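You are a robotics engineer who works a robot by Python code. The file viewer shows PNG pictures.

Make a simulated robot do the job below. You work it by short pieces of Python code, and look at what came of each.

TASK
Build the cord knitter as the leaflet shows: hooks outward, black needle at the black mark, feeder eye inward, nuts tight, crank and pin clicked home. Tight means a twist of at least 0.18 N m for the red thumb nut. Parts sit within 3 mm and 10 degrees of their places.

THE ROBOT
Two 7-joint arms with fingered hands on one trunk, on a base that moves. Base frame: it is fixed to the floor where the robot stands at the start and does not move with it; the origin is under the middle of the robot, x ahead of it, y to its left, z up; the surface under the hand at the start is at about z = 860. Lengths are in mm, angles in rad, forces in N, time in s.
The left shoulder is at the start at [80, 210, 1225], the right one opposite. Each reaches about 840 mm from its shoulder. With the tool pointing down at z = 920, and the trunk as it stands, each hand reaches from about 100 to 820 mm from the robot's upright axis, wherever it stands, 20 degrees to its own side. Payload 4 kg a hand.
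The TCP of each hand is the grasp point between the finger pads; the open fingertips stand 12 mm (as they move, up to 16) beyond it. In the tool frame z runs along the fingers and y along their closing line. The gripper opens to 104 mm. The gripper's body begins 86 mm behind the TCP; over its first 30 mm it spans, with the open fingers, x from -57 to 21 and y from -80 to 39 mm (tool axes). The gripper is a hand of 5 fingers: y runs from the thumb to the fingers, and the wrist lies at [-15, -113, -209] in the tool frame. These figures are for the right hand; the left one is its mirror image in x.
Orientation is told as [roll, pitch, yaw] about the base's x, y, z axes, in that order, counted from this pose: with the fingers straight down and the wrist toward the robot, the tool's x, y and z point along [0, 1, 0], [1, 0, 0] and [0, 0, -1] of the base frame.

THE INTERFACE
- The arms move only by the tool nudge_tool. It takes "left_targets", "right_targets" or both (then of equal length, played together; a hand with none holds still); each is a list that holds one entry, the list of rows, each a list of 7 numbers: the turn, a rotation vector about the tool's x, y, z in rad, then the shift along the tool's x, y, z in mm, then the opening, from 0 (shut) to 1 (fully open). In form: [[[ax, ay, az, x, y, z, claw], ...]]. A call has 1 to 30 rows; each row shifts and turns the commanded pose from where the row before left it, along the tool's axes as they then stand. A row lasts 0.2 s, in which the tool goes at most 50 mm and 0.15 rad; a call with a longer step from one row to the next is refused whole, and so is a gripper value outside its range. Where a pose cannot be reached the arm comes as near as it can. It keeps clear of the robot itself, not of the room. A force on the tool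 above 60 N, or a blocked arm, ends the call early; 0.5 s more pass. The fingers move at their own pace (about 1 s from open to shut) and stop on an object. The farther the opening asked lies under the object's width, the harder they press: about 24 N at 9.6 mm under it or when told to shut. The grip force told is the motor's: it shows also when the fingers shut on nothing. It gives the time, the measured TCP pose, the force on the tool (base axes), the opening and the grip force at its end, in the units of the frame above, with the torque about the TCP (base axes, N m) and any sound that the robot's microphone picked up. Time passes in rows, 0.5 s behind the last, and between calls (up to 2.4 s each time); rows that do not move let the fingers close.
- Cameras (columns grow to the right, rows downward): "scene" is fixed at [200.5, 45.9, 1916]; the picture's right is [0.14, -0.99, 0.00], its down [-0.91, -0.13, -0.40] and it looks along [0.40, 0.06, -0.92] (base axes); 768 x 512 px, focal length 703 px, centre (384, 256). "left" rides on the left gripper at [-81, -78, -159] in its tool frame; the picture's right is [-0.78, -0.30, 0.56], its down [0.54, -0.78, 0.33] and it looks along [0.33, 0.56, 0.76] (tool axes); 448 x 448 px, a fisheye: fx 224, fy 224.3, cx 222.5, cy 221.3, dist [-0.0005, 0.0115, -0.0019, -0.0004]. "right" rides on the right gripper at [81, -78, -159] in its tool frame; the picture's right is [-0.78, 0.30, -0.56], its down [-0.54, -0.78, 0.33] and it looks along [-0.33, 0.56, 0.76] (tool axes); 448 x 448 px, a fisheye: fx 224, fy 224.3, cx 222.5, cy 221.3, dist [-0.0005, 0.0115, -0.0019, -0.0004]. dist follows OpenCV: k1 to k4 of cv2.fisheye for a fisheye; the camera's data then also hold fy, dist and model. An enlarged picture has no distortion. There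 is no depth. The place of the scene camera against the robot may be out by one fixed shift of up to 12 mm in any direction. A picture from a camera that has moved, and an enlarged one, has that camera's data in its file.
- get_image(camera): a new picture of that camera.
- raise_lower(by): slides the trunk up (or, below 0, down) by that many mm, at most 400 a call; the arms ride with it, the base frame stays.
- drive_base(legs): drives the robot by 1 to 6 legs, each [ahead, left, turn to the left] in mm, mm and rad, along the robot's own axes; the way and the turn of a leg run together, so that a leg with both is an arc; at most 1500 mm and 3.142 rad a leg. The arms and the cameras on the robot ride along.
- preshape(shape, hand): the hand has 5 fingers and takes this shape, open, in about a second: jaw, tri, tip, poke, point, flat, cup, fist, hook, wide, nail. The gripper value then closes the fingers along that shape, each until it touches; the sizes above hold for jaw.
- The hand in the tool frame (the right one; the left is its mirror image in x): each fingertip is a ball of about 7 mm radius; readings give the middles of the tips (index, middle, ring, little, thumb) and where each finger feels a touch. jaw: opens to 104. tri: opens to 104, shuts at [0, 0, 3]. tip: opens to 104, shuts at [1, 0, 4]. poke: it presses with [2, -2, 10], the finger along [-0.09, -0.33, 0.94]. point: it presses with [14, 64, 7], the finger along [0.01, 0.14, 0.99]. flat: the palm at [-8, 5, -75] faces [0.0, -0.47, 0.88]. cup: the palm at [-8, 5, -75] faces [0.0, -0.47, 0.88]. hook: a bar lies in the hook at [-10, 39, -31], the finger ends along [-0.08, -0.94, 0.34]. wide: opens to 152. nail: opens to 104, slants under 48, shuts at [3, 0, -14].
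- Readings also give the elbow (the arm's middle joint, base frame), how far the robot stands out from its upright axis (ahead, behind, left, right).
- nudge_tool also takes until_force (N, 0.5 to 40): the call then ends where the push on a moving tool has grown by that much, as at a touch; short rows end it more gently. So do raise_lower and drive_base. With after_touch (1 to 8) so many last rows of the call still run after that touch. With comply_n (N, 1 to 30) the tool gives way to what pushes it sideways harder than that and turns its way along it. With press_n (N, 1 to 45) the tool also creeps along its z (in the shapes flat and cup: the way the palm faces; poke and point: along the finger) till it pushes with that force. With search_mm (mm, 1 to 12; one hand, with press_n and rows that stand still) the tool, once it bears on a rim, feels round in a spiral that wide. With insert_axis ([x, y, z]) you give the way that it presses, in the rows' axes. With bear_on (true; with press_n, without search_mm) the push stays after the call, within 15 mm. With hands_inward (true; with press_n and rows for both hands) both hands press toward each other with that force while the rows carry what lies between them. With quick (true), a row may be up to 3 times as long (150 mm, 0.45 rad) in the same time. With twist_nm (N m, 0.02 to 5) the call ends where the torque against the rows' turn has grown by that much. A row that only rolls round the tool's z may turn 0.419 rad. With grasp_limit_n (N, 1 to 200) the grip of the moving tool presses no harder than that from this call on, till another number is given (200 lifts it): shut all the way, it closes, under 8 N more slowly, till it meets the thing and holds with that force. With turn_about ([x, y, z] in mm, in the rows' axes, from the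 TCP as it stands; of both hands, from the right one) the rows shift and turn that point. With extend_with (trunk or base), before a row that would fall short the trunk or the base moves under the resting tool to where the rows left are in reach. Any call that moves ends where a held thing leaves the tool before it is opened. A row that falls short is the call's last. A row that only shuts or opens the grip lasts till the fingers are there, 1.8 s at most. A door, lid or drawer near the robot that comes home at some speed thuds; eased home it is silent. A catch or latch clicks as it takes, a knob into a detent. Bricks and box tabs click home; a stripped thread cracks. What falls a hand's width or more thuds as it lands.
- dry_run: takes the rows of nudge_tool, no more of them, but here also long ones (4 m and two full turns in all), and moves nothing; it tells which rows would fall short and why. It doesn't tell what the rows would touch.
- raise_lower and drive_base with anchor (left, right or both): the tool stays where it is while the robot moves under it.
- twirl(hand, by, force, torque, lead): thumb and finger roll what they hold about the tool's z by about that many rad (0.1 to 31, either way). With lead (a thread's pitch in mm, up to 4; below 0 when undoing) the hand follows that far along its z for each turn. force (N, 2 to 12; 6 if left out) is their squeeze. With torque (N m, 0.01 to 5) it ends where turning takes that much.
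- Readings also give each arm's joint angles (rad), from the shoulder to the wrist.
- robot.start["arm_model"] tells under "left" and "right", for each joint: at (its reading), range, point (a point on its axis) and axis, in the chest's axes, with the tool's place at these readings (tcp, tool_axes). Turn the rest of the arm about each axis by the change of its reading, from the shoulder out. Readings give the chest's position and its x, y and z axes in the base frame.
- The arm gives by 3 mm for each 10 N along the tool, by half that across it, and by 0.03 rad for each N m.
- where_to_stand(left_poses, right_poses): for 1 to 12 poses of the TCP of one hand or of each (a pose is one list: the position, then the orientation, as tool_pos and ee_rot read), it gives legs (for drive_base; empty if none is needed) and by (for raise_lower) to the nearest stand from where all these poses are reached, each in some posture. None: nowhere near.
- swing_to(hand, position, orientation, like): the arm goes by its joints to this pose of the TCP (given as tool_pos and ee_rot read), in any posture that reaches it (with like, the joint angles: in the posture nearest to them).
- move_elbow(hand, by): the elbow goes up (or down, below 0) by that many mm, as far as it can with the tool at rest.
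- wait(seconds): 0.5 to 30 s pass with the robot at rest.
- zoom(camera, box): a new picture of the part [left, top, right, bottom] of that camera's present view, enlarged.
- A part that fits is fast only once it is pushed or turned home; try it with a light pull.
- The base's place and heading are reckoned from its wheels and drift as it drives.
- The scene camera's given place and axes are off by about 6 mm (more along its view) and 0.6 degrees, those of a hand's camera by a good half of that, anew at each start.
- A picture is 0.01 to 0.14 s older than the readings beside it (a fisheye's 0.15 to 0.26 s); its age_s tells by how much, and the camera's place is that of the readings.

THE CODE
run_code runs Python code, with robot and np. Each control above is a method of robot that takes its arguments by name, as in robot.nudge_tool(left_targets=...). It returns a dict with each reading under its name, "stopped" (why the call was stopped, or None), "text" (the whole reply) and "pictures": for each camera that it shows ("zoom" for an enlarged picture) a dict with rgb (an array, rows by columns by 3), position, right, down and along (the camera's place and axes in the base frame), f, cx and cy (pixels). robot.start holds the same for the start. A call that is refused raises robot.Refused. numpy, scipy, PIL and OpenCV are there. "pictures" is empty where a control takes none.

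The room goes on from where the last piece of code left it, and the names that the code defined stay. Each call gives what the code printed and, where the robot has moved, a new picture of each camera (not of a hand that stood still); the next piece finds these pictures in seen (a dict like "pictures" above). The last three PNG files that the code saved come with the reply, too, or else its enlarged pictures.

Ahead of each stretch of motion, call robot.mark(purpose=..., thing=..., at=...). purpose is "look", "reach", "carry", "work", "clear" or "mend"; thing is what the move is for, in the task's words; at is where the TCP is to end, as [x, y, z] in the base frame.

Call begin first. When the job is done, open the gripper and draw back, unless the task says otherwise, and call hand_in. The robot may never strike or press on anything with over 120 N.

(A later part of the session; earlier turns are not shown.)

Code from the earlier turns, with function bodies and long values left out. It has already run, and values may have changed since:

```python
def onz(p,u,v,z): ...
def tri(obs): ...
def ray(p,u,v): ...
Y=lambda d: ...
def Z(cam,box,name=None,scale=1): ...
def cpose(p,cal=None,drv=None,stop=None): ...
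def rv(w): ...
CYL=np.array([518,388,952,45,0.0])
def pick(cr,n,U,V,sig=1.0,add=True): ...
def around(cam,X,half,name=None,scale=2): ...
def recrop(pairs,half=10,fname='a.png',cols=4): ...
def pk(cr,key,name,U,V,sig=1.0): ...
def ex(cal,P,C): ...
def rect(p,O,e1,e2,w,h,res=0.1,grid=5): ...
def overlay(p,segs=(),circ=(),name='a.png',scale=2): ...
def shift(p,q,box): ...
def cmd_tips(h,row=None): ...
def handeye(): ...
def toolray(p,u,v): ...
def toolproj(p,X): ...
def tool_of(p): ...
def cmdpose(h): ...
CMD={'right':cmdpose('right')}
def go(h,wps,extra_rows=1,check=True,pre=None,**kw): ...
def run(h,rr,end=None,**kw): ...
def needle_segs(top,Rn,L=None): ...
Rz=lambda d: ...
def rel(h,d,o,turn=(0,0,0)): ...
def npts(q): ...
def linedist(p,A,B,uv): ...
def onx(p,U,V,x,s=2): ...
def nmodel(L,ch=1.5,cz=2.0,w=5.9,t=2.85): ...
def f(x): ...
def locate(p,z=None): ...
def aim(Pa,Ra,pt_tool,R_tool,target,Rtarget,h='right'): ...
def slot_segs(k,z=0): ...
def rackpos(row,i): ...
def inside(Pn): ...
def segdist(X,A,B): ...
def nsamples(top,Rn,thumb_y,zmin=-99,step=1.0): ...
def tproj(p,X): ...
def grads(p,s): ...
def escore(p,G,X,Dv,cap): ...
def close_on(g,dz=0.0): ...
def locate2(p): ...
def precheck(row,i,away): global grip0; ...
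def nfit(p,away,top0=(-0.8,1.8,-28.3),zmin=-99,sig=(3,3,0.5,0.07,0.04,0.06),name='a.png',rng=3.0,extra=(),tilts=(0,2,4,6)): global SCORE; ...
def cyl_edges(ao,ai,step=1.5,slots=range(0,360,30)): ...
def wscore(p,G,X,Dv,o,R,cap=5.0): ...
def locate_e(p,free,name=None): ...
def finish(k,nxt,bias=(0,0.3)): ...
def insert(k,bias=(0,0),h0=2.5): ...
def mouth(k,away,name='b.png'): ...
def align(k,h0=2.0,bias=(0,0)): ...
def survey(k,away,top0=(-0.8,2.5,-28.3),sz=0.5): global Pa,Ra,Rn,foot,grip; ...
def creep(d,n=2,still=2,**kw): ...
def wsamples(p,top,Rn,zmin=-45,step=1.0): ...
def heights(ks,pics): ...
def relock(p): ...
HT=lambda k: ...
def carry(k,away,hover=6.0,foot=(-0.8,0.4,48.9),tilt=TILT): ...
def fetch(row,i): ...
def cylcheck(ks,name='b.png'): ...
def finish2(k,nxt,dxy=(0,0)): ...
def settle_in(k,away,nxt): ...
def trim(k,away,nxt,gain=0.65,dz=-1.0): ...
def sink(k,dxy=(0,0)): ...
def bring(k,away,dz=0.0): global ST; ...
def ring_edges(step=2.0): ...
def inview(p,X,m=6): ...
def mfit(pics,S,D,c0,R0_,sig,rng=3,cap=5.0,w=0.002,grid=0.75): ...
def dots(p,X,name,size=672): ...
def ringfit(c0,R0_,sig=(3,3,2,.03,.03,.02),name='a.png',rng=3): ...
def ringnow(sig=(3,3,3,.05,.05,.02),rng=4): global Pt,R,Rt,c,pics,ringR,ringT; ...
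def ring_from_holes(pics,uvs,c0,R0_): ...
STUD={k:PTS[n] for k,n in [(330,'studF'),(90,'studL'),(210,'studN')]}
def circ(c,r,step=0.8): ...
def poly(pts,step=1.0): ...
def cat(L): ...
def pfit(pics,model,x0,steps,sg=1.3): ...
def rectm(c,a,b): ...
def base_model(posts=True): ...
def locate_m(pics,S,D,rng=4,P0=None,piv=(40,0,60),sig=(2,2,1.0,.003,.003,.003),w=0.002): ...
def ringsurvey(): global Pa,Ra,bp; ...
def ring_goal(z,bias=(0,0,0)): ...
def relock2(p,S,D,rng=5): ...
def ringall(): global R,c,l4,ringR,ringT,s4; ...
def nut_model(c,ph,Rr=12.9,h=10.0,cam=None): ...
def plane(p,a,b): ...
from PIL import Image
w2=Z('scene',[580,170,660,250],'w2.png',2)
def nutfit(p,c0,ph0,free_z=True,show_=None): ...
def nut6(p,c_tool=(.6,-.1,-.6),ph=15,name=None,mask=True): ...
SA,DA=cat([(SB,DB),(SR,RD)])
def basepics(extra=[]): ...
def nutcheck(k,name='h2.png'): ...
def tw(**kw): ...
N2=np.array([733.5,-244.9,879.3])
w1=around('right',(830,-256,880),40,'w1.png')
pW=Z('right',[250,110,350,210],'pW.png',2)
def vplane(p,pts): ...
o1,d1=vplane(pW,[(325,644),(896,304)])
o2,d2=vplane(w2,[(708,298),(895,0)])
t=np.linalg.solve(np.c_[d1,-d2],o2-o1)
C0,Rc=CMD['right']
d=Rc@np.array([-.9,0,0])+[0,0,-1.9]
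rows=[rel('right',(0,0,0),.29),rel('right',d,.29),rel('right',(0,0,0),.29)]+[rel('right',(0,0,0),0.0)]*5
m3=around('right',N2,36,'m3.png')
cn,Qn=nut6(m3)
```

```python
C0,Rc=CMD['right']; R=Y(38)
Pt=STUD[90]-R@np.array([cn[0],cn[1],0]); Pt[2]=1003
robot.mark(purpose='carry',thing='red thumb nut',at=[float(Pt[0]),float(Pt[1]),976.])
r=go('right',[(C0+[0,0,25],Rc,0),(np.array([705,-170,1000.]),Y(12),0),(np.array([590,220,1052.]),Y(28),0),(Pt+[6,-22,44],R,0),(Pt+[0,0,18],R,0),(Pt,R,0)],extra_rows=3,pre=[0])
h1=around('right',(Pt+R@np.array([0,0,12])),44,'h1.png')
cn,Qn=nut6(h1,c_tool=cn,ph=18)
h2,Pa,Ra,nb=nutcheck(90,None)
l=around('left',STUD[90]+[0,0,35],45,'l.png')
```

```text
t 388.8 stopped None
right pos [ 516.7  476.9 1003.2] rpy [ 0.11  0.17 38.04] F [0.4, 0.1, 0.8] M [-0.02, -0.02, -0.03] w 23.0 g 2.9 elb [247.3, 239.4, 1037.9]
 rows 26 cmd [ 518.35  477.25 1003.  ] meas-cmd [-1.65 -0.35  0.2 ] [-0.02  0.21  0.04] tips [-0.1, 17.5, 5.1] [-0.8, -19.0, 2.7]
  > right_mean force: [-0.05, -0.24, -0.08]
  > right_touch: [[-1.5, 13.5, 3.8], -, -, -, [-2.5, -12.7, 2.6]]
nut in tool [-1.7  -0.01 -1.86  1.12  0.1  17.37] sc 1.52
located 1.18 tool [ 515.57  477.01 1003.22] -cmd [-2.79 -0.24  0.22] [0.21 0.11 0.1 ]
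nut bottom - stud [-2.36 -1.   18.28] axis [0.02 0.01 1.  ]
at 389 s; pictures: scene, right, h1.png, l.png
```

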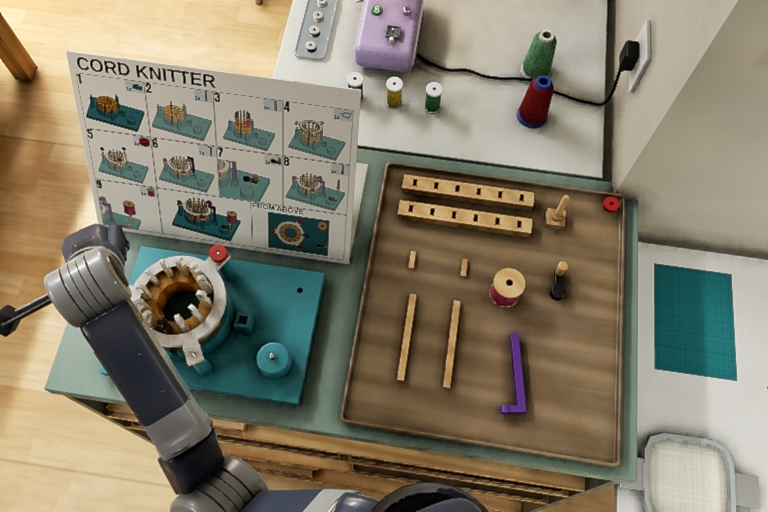

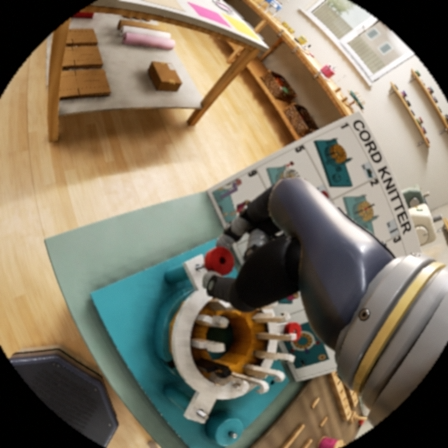

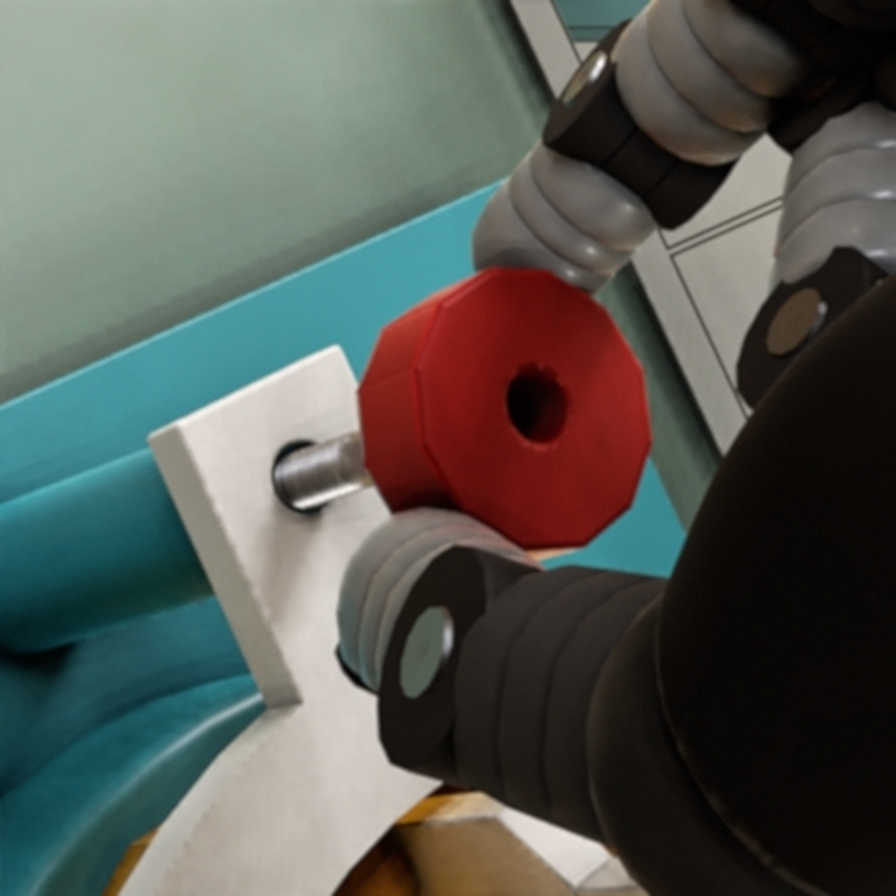

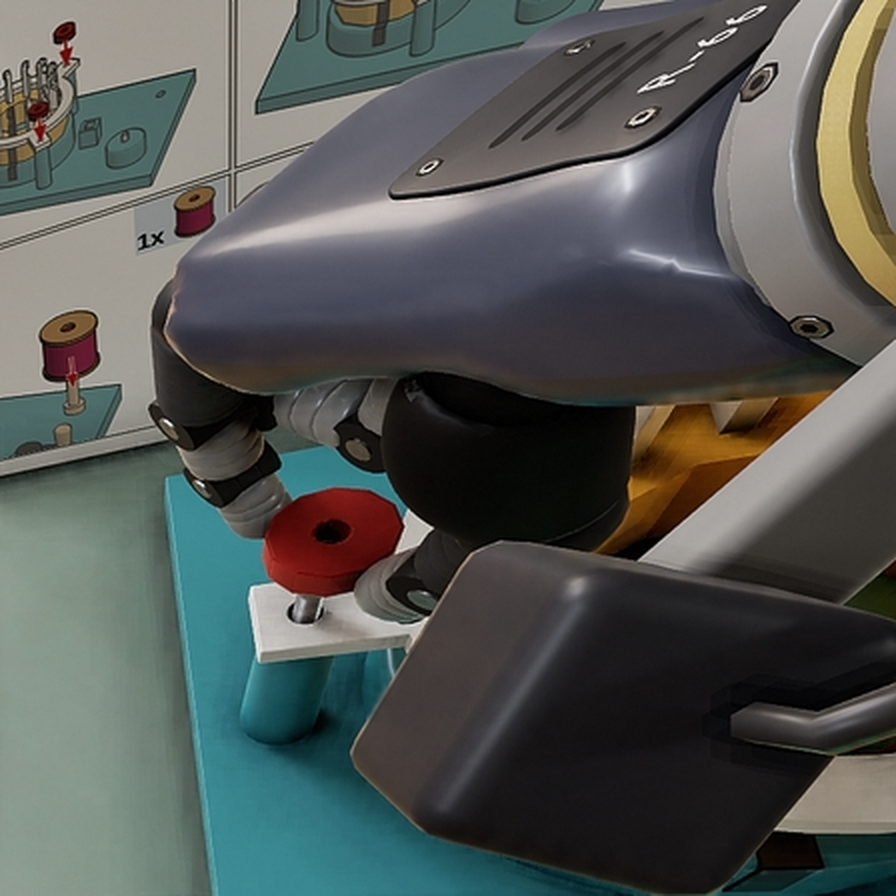

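```python
bp=[around('right',X,48) for X in [np.r_[CYL[:2],960],STUD[210]+[20,20,-15],(450,460,890)]]+[h2]
Pa,Ra=locate_m(bp,SA,DA)
nb=Pa+Ra@(cn+Qn@np.array([0,0,-14.])); print(nb-STUD[90])
def cylsil(p,c,r,z0,z1,step=1.0):
    o=cpose(p)[0]; v=o[:2]-np.array(c[:2]); a=np.arctan2(v[1],v[0]); b=np.arccos(r/np.linalg.norm(v))
    zs=np.arange(z0,z1,step); S=np.vstack([np.c_[np.full(len(zs),c[0]+r*np.cos(a+s*b)),np.full(len(zs),c[1]+r*np.sin(a+s*b)),zs] for s in (1,-1)])
    return S,np.tile([0,0,1.],(len(S),1))
Sx=np.vstack([SA,cylsil(h2,STUD[90],3,960,972)[0]])
Image.fromarray(np.vstack([np.hstack([dots(p,Sx,None,640) for p in bp[:2]]),np.hstack([dots(p,Sx,None,640) for p in bp[2:]])])).save('d.png')
```

```text
located 1.20 tool [ 515.6   477.   1003.22] -cmd [-2.76 -0.25  0.22] [ 0.18 -0.03 -0.  ]
[-2.3  -1.02 18.27]
at 389 s; pictures: d.png
```

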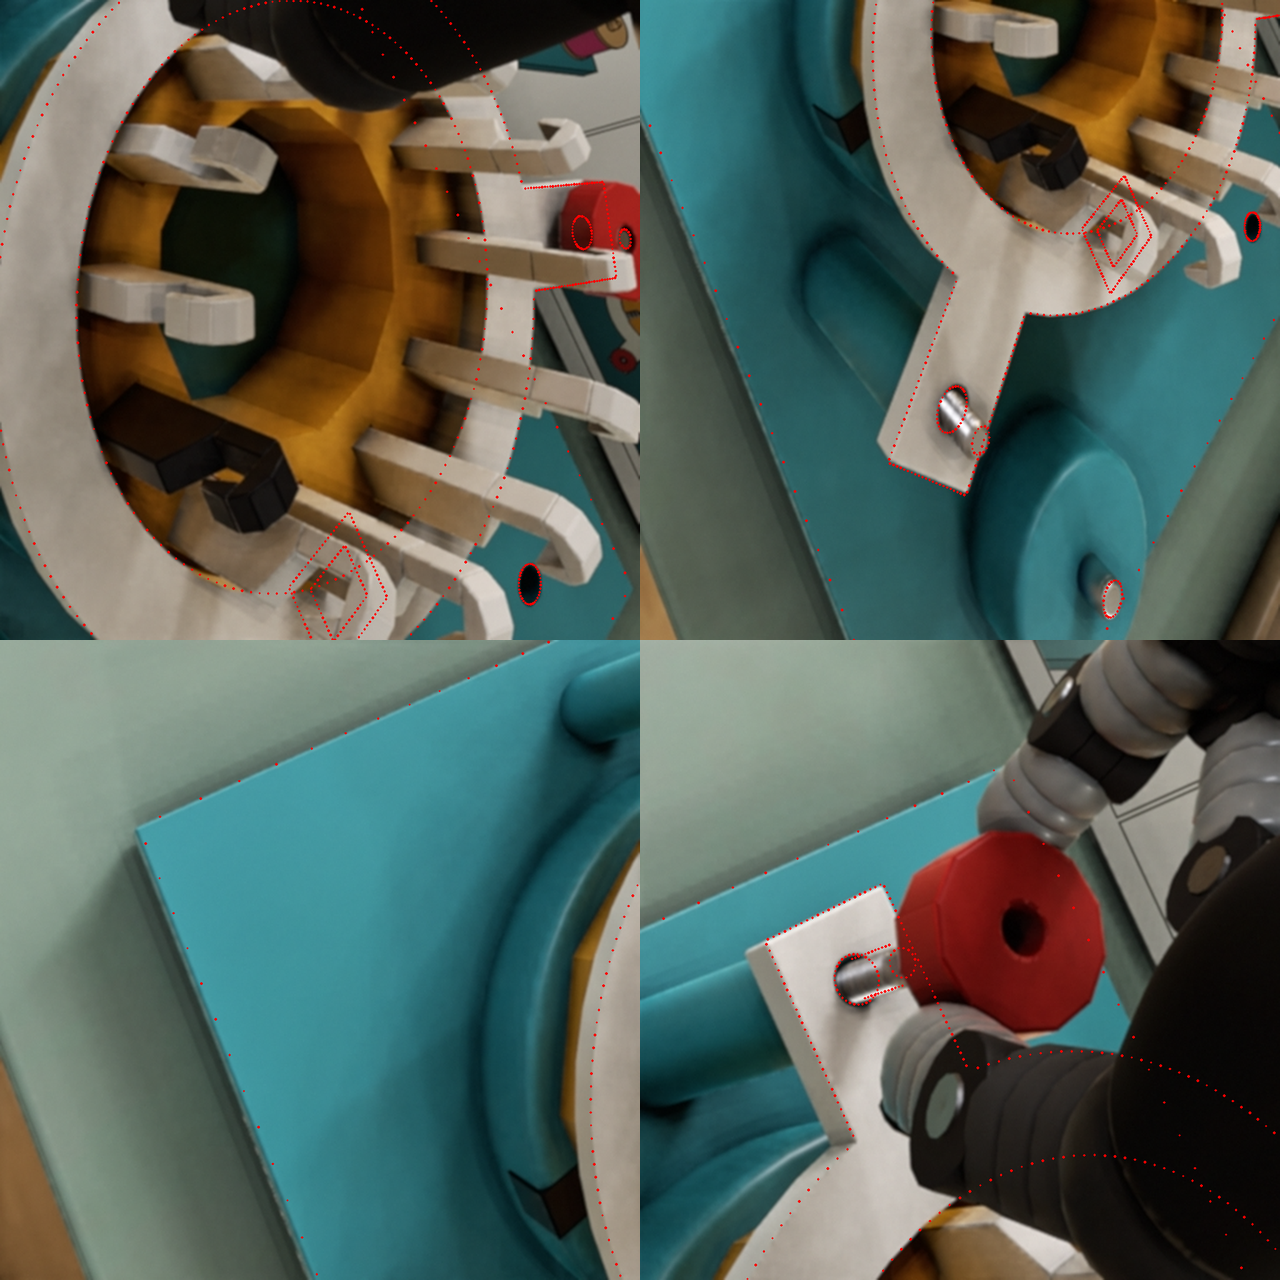

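```python
STUD[90]=np.array([518.6,476.2,972.8])
def basepics(extra=[]):
    return [around('right',X,48) for X in BP]
BP=[np.r_[CYL[:2],960],STUD[210]+[20,20,-15],(450,460,890)]
C0,Rc=CMD['right']
d=np.r_[STUD[90][:2]-nb[:2],975.0-nb[2]]
r=go('right',[(C0+d,Rc,0)],extra_rows=3,n=4)
h2,Pa,Ra,nb=nutcheck(90)
cn,Qn=nut6(h2,c_tool=cn,ph=18); nb=Pa+Ra@(cn+Qn@np.array([0,0,-14.])); print(nb-STUD[90])
l=around('left',STUD[90]+[0,0,25],40,'l.png')
```

```text
t 390.3 stopped None
right pos [519.9 478.4 986.3] rpy [ 0.11  0.17 38.04] F [0.3, 0.3, -0.1] M [0.01, 0.0, -0.01] w 23.0 g 2.6 elb [247.5, 234.6, 1031.6]
 rows 7 cmd [520.54 477.9  986.93] meas-cmd [-0.64  0.5  -0.63] [-0.02  0.21  0.04] tips [-0.1, 17.5, 5.1] [-0.8, -19.0, 2.7]
  > right_mean force: [0.51, -0.47, 0.1]
  > right_touch: [[-2.2, 13.4, 3.4], -, -, -, [-2.8, -13.4, 3.0]]
located 1.18 tool [519.59 477.68 986.68] -cmd [-0.95 -0.22 -0.25] [0.16 0.04 0.08]
nut bottom - stud [1.8  0.02 1.74] axis [0.02 0.01 1.  ]
nut in tool [-1.67 -0.   -1.83  1.5   0.03 17.41] sc 1.60
[ 1.72 -0.02  1.7 ]
at 390 s; pictures: scene, right, h2.png, l.png
```

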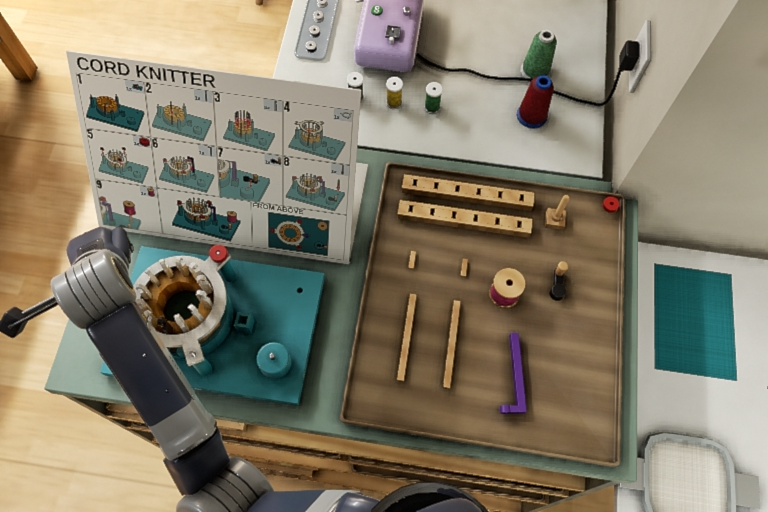

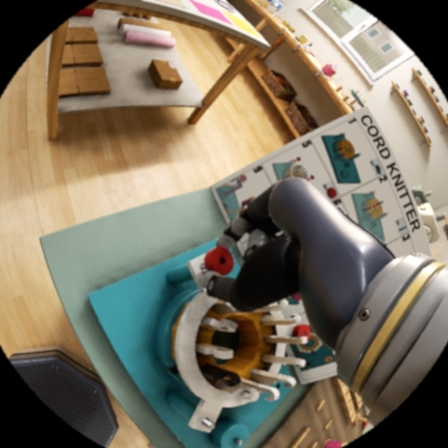

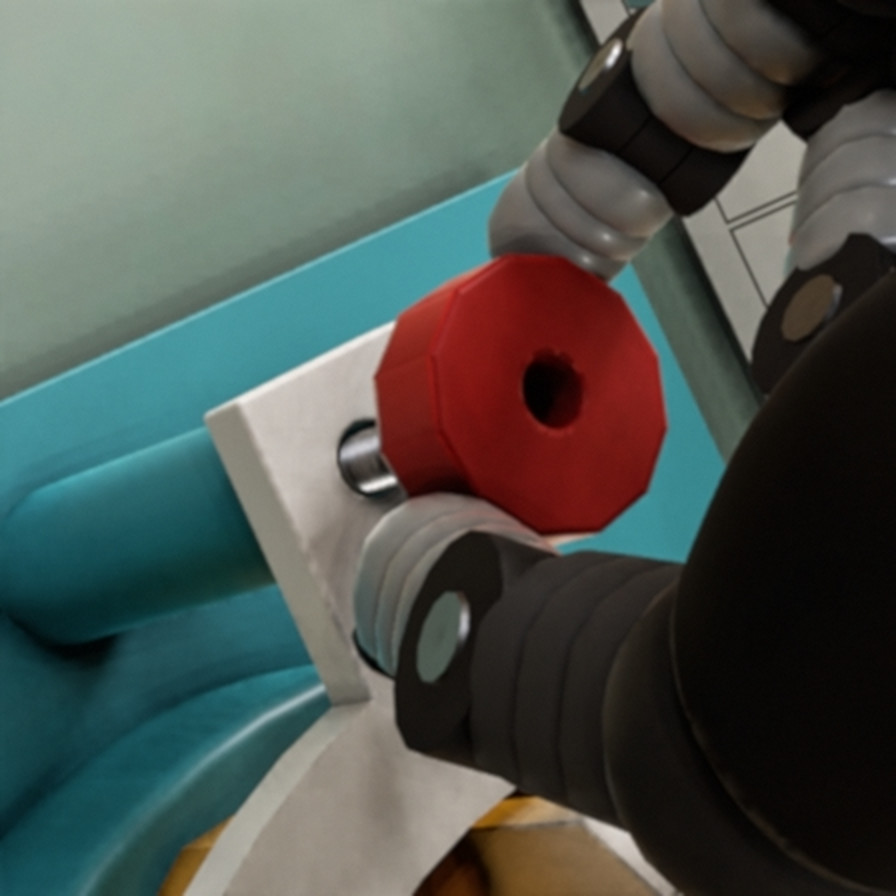

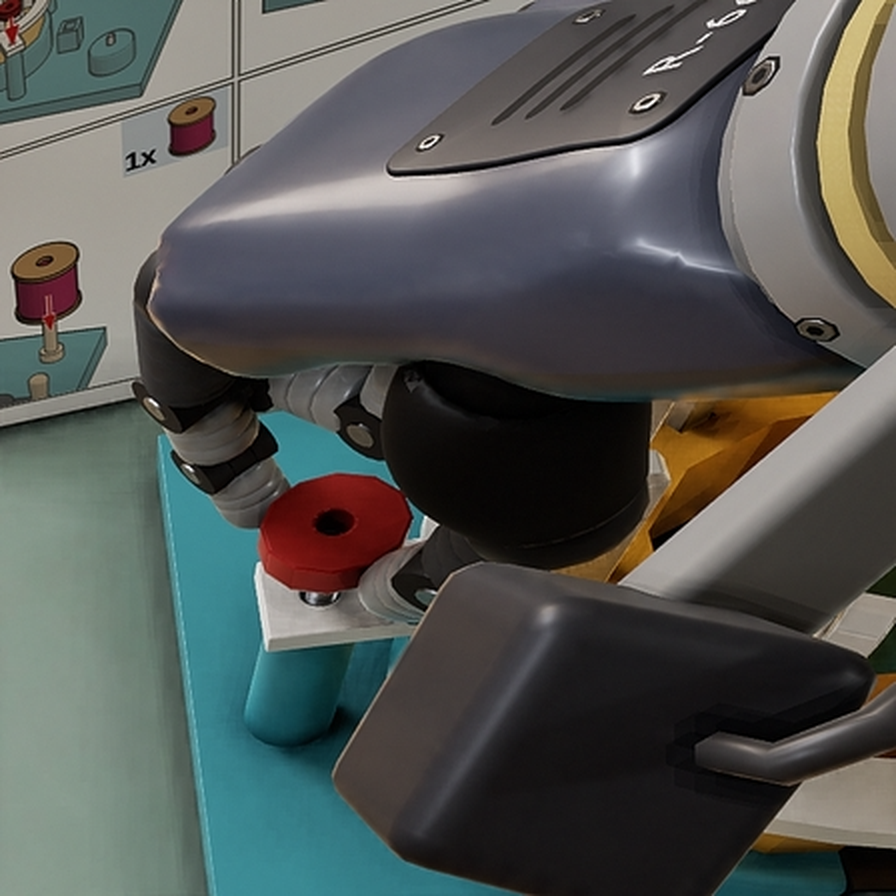

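```python
r=creep((-1.2,0.1,-0.8),n=2,still=3)
h2,Pa,Ra,nb=nutcheck(90,None)
```

```text
t 391.4 stopped None
right pos [517.9 477.9 985.5] rpy [ 0.11  0.17 38.04] F [1.3, -0.7, 0.4] M [0.03, 0.0, -0.04] w 23.0 g 3.1 elb [246.4, 231.0, 1027.5]
 rows 5 cmd [519.34 478.   986.13] meas-cmd [-1.44 -0.1  -0.63] [-0.02  0.21  0.04] tips [-0.1, 17.5, 5.1] [-0.8, -19.0, 2.7]
  > right_mean force: [0.0, -0.01, 0.34]
  > right_touch: [[-1.5, 12.6, 4.1], -, -, -, [-1.9, -13.4, 3.2]]
located 1.18 tool [518.01 477.67 985.99] -cmd [-1.33 -0.33 -0.14] [0.18 0.15 0.08]
nut bottom - stud [ 0.11 -0.02  1.01] axis [0.02 0.01 1.  ]
at 391 s; pictures: scene, 961_zoom.png, 963_zoom.png, 965_zoom.png
```

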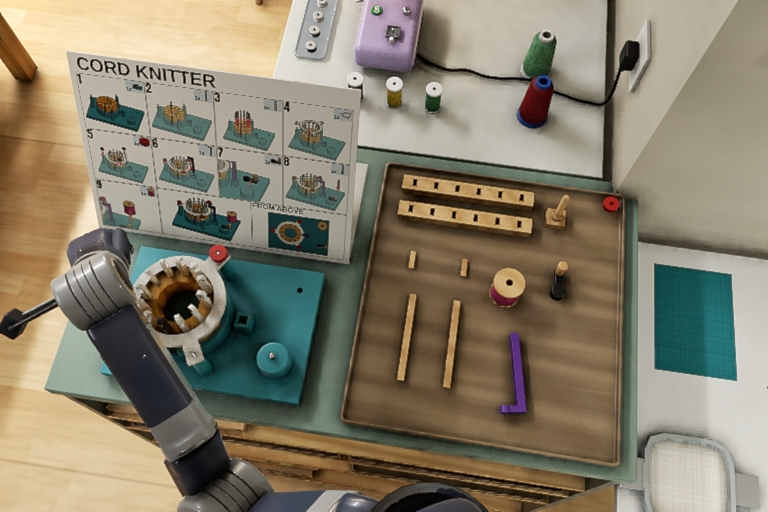

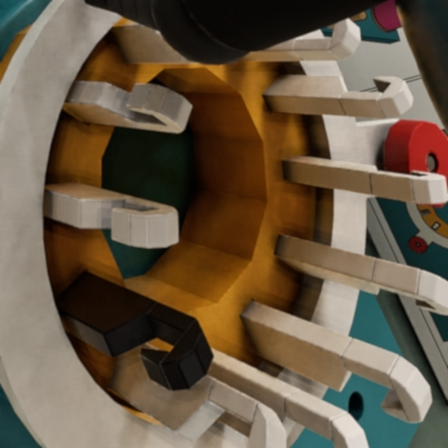

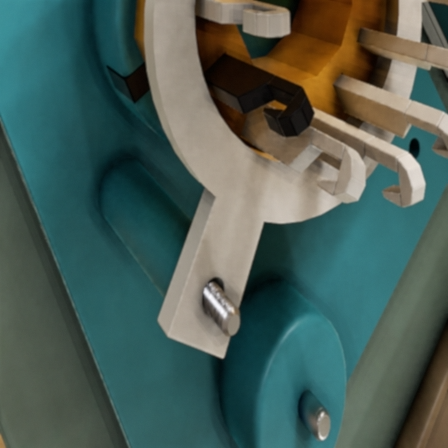

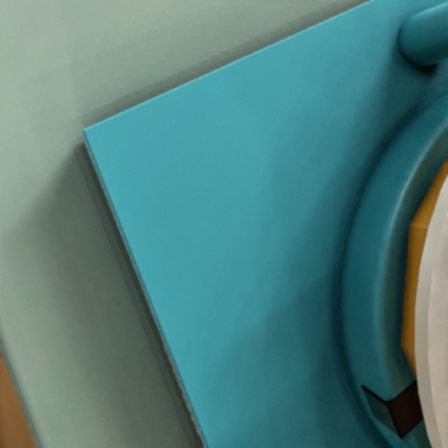

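```python
r=run('right',[rel('right',(0,0,-.9),0)]*13,until_force=1.8)
h2,Pa,Ra,nb=nutcheck(90)
cn2,Qn2=nut6(h2,c_tool=cn,ph=19); print('nut top',Pa+Ra@cn2)
l=around('left',STUD[90]+[0,0,25],40,'l.png')
```

```text
t 393.4 stopped stopped in row 7 (right hand): the force on the tool changed by as much as was asked; the commanded pose now lies on the row's line, as far along as the tool got
right pos [519.7 478.5 981.3] rpy [ 0.11  0.23 38.04] F [-1.8, -0.8, -0.8] M [-0.01, -0.01, 0.02] w 22.8 g 3.0 elb [246.8, 230.3, 1027.9]
 rows 13 cmd [519.4 477.8 982. ] meas-cmd [ 0.3  0.7 -0.7] [-0.03  0.22  0.05] tips [-0.2, 16.1, 4.4] [-0.8, -19.0, 2.7]
  > right_touch: [[-2.7, 12.1, 4.3], -, -, -, [-1.9, -13.3, 2.5]]
  > stopped in row 7 (right hand): the force on the tool changed by as much as was asked; the commanded pose now lies on the row's line, as far along as the tool got
located 1.12 tool [518.5  478.06 981.75] -cmd [-0.9   0.26 -0.25] [0.11 0.16 0.06]
nut bottom - stud [ 0.59  0.34 -3.23] axis [0.02 0.01 1.  ]
nut in tool [-2.4  -0.23 -0.95  1.7   4.63 17.09] sc 1.52
nut top [519.8  476.03 982.69]
at 393 s; pictures: scene, right, h2.png, l.png
```

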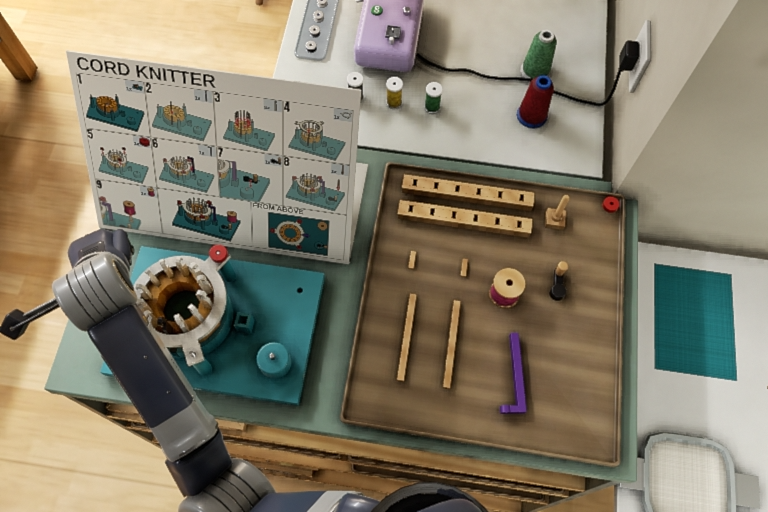

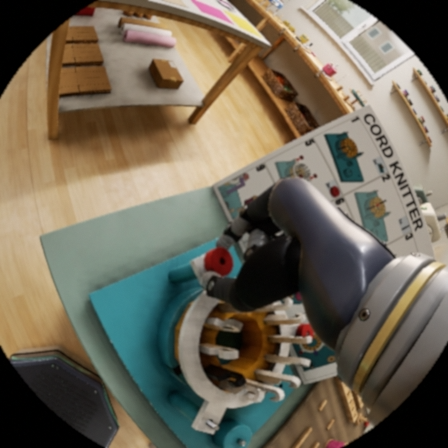

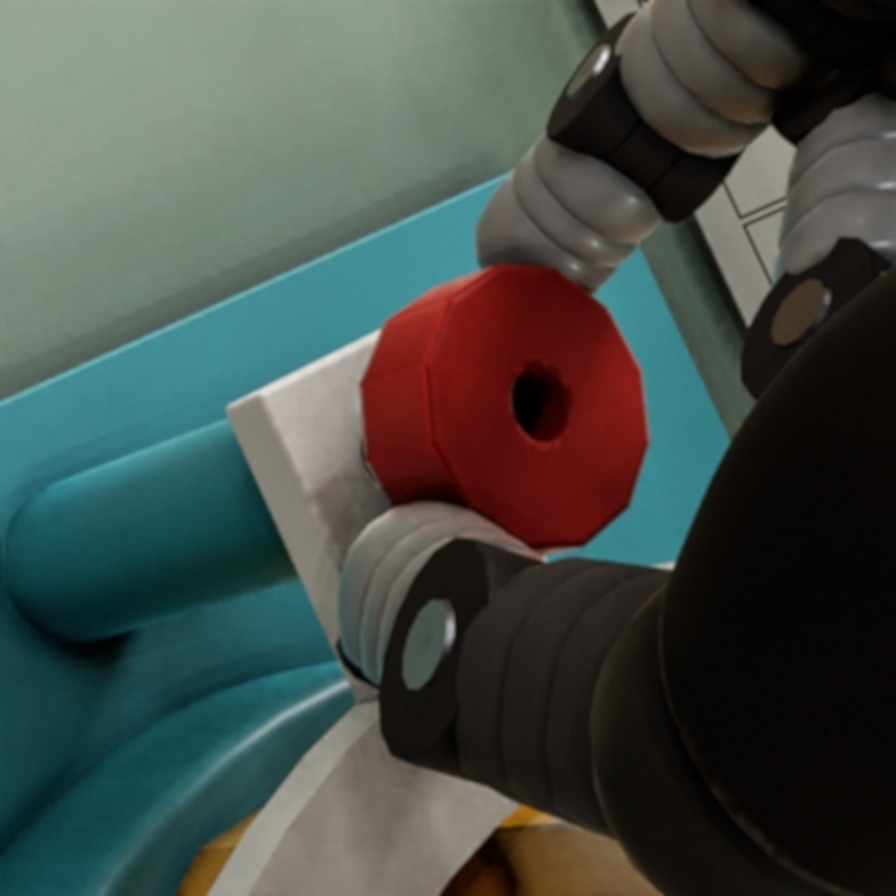

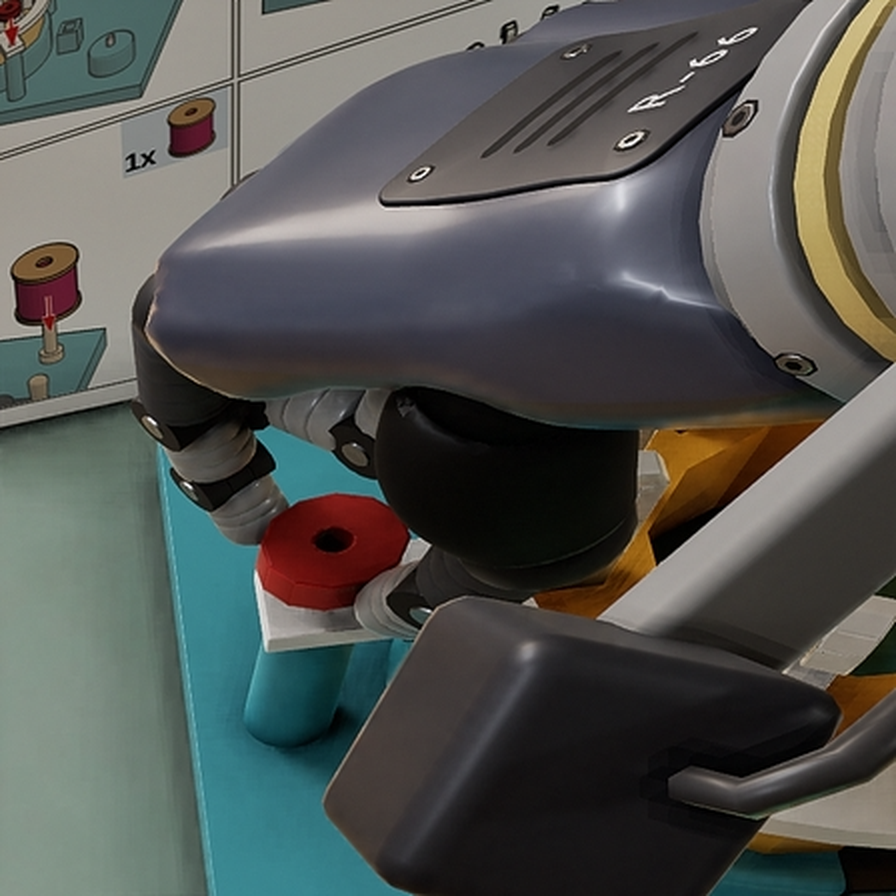

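```python
r=creep((-0.9,-0.1,-0.5),n=1,still=2)
h=around('right',CMD['right'][0]+CMD['right'][1]@np.array([0,0,12]),44); cn2,Qn2=nut6(h,c_tool=cn,ph=18)
tilt=np.degrees(np.arccos(-Qn2[2,2])); print(tilt)
if tilt<3.5:
    r=run('right',[rel('right',(0,0,-.8),0)]*8,until_force=2.0)
h2,Pa,Ra,nb=nutcheck(90)
cn2,Qn2=nut6(h2,c_tool=cn,ph=19); print('nut top',Pa+Ra@cn2)
```

```text
t 394.1 stopped None
right pos [518.1 480.3 981.6] rpy [ 0.11  0.11 38.04] F [-0.3, -0.9, 0.5] M [0.03, 0.0, 0.01] w 22.8 g 3.6 elb [245.2, 230.0, 1027.9]
 rows 3 cmd [518.5 477.7 981.5] meas-cmd [-0.4  2.6  0.1] [0.04 0.13 0.05] tips [-0.2, 16.1, 4.4] [-0.8, -19.0, 2.7]
  > right_mean force: [-0.4, 0.06, -0.24]
  > right_touch: [[-2.0, 12.7, 3.9], -, -, -, [-2.4, -14.6, 3.2]]
nut in tool [-2.35 -0.05 -1.15  0.61  2.74 17.18] sc 1.57
2.8076452549711695
t 395.9 stopped stopped in row 7 (right hand): the force on the tool changed by as much as was asked; the commanded pose now lies on the row's line, as far along as the tool got
right pos [517.6 477.7 977.5] rpy [ 0.11  0.23 38.04] F [-2.2, 0.6, 0.2] M [-0.02, 0.01, -0.01] w 24.4 g 3.4 elb [247.1, 226.9, 1029.5]
 rows 8 cmd [518.5 477.7 977. ] meas-cmd [-0.9  0.   0.5] [-0.05  0.25  0.05] tips [0.8, 16.5, 4.1] [-0.2, -20.2, 2.7]
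  > right_touch: [[-1.0, 12.2, 4.0], -, -, -, [-1.1, -13.8, 3.1]]
  > stopped in row 7 (right hand): the force on the tool changed by as much as was asked; the commanded pose now lies on the row's line, as far along as the tool got
located 1.08 tool [517.7  478.21 976.61] -cmd [-0.8   0.51 -0.39] [0.11 0.24 0.02]
nut bottom - stud [-0.21  0.5  -8.36] axis [0.02 0.01 1.  ]
nut in tool [-1.42 -1.22 -2.22  0.78  0.55 16.92] sc 1.52
nut top [517.63 476.33 978.83]
at 396 s; pictures: scene, right, h2.png
```

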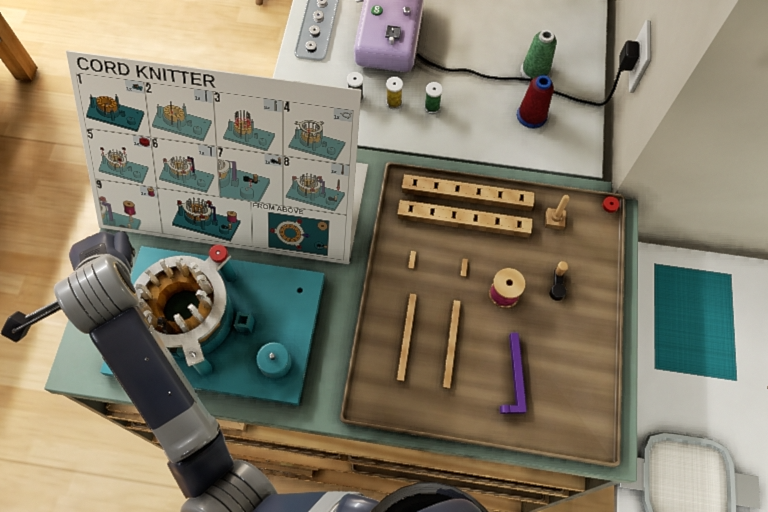

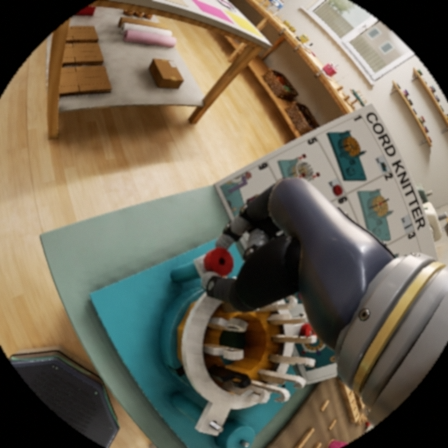

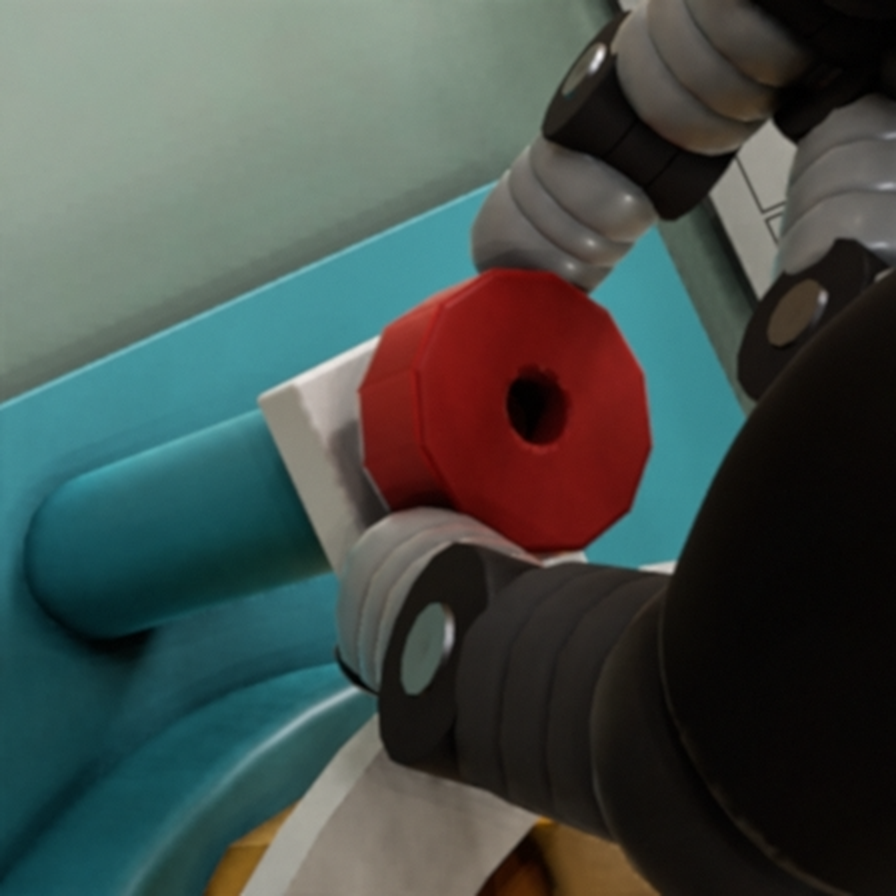

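```python
C0,Rc=CMD['right']; d=np.array([0.5,-1.4,0.3])
robot.mark(purpose='work',thing='red thumb nut',at=[float(C0[0]+d[0]),float(C0[1]+d[1]),973.])
r=run('right',[rel('right',d,.28)],end=(C0+d,Rc))
r=tw(by=18.5,force=6,lead=1.2)
h2,Pa,Ra,nb=nutcheck(90)
cn2,Qn2=nut6(h2,c_tool=(0,-.5,-1),ph=19); print('nut top',Pa+Ra@cn2)
l=around('left',STUD[90]+[0,0,25],40,'l.png')
```

```text
t 396.6 stopped None
right pos [520.1 476.3 977.3] rpy [ 0.11  0.11 38.04] F [0.2, 0.2, 0.3] M [0.02, -0.04, -0.02] w 25.8 g 0.1 elb [247.4, 228.7, 1020.7]
 rows 1 cmd [519.  476.3 977.3] meas-cmd [1.1 0.  0. ] [0.02 0.16 0.05] tips [1.5, 18.9, 4.3] [0.0, -21.9, 2.9]
t 450.0 stopped None
right pos [518.8 478.1 974.1] rpy [ 0.11  0.06 38.1 ] F [0.2, 0.2, 0.0] M [-0.02, 0.03, -0.02] w 28.4 g 0.0 elb [244.0, 225.8, 1024.0]
left_mean force: [-0.11, 0.07, 0.07]
right_mean force: [-0.68, -0.58, 0.07]
right_fingertips: [[6.2, 21.5, 4.0], [-10.0, -1.5, -51.3], [-25.3, -7.1, -58.1], [-35.9, -7.2, -64.2], [-5.6, -21.8, 2.9]]
fingers rolled: 18.483
strokes: 26
located 1.13 tool [518.43 476.51 974.14] -cmd [-0.57  0.11  0.14] [ 0.16  0.21 -0.04]
nut bottom - stud [  0.51  -1.19 -10.83] axis [0.03 0.01 1.  ]
nut in tool [-0.06 -0.2   0.16  1.35 -0.28  5.31] sc 1.58
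nut top [518.31 476.35 973.99]
at 450 s; pictures: scene, right, h2.png, l.png
```

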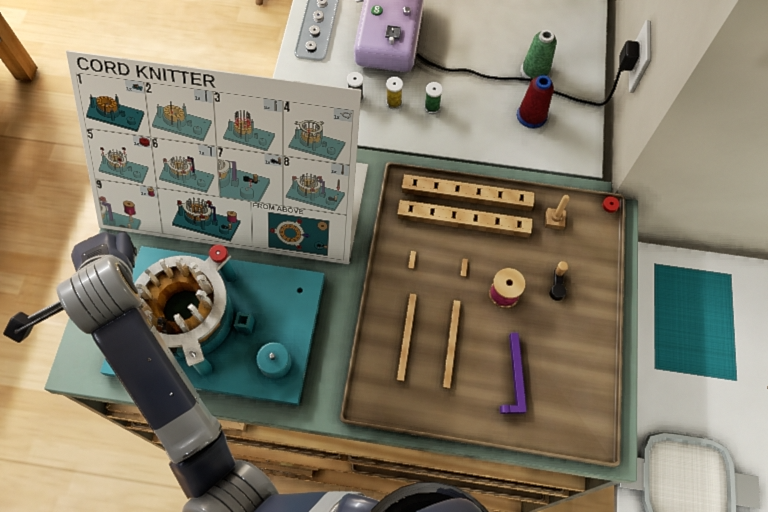

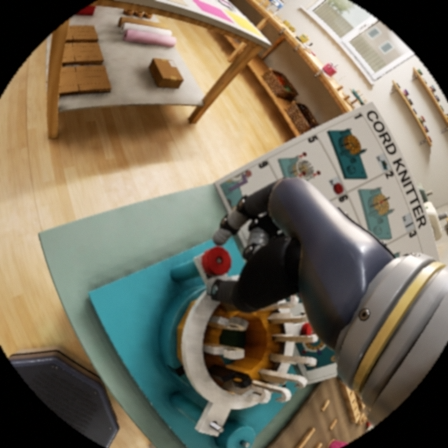

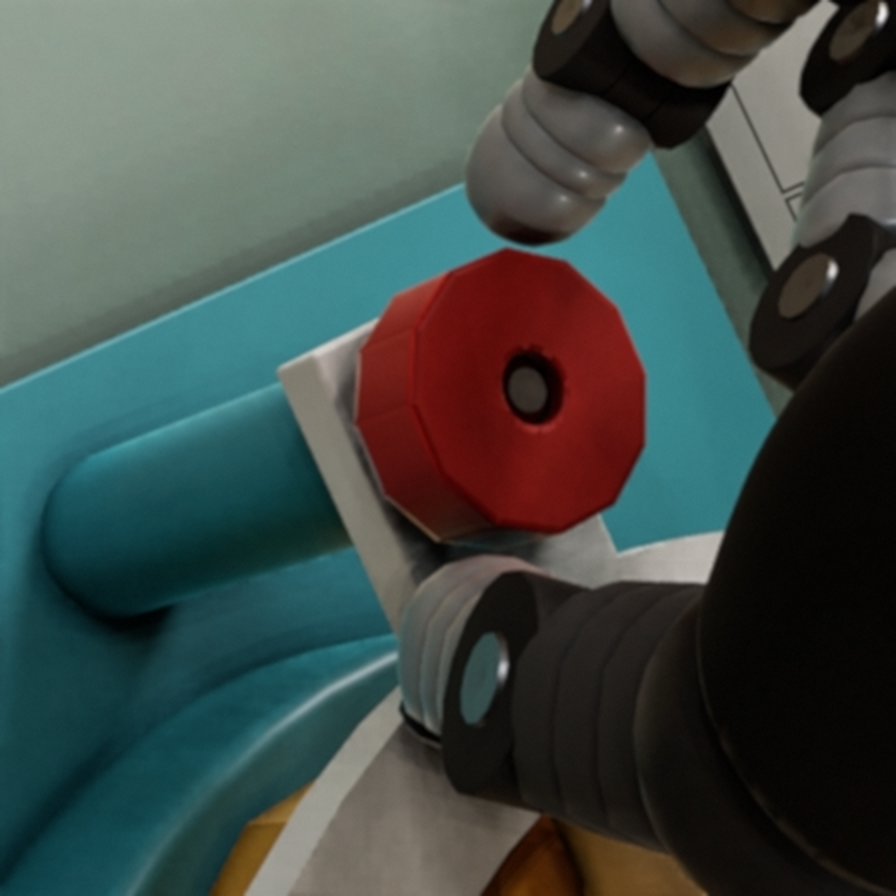

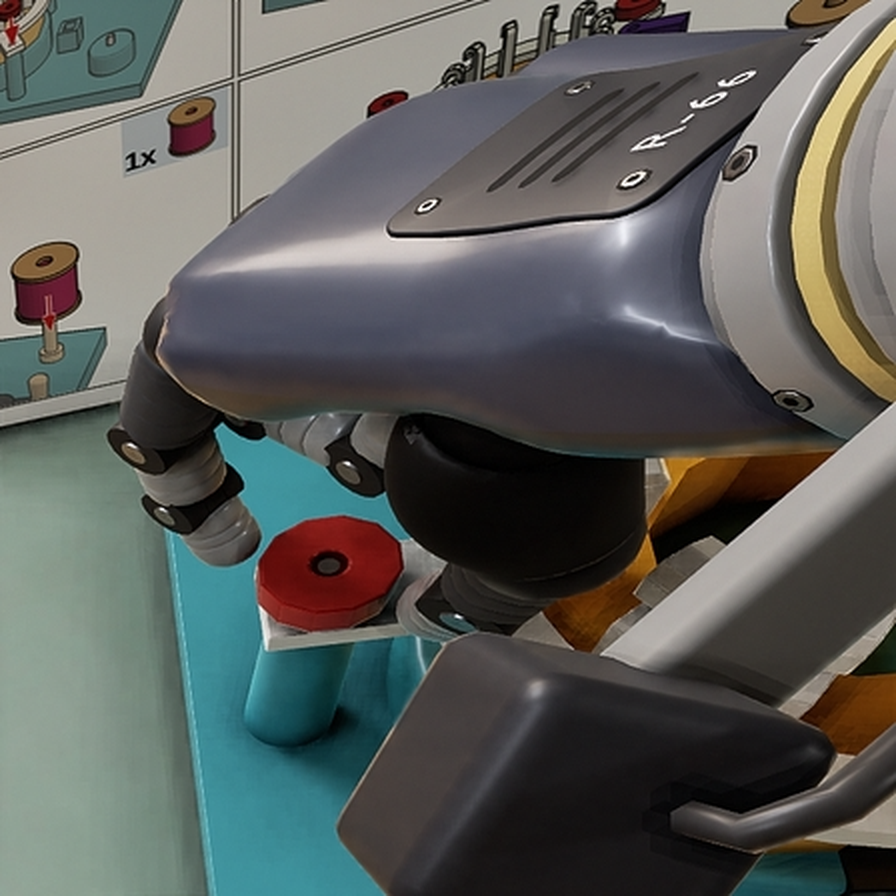

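```python
r=tw(by=4.0,force=9,lead=1.2)
h2,Pa,Ra,nb=nutcheck(90)
cn2,Qn2=nut6(h2,c_tool=(0,-.5,-1),ph=19); print('nut top',Pa+Ra@cn2)
```

```text
t 487.0 stopped None
right pos [510.  485.4 972.5] rpy [-0.52 -0.17 20.97] F [0.1, 0.5, -0.1] M [-0.02, 0.01, 0.0] w 28.9 g 0.1 elb [261.7, 217.5, 1020.6]
left_mean force: [0.03, -0.4, 0.32]
right_mean force: [-0.33, 0.88, 0.04]
right_fingertips: [[-0.4, 21.8, 3.8], [-8.9, -2.3, -47.6], [-24.0, -7.2, -55.8], [-36.3, -7.8, -61.8], [0.6, -21.8, 3.0]]
fingers rolled: 3.997
strokes: 6
located 0.80 tool [509.08 484.2  971.18] -cmd [-0.37 -0.75 -1.02] [-0.17 -0.15  0.1 ]
nut bottom - stud [ -9.21   6.24 -13.77] axis [0.02 0.02 1.  ]
nut in tool [ 0.85  0.75  1.49  4.71 -6.21 11.11] sc 0.52
nut top [509.49 485.25 969.69]
at 487 s; pictures: scene, right, h2.png
```

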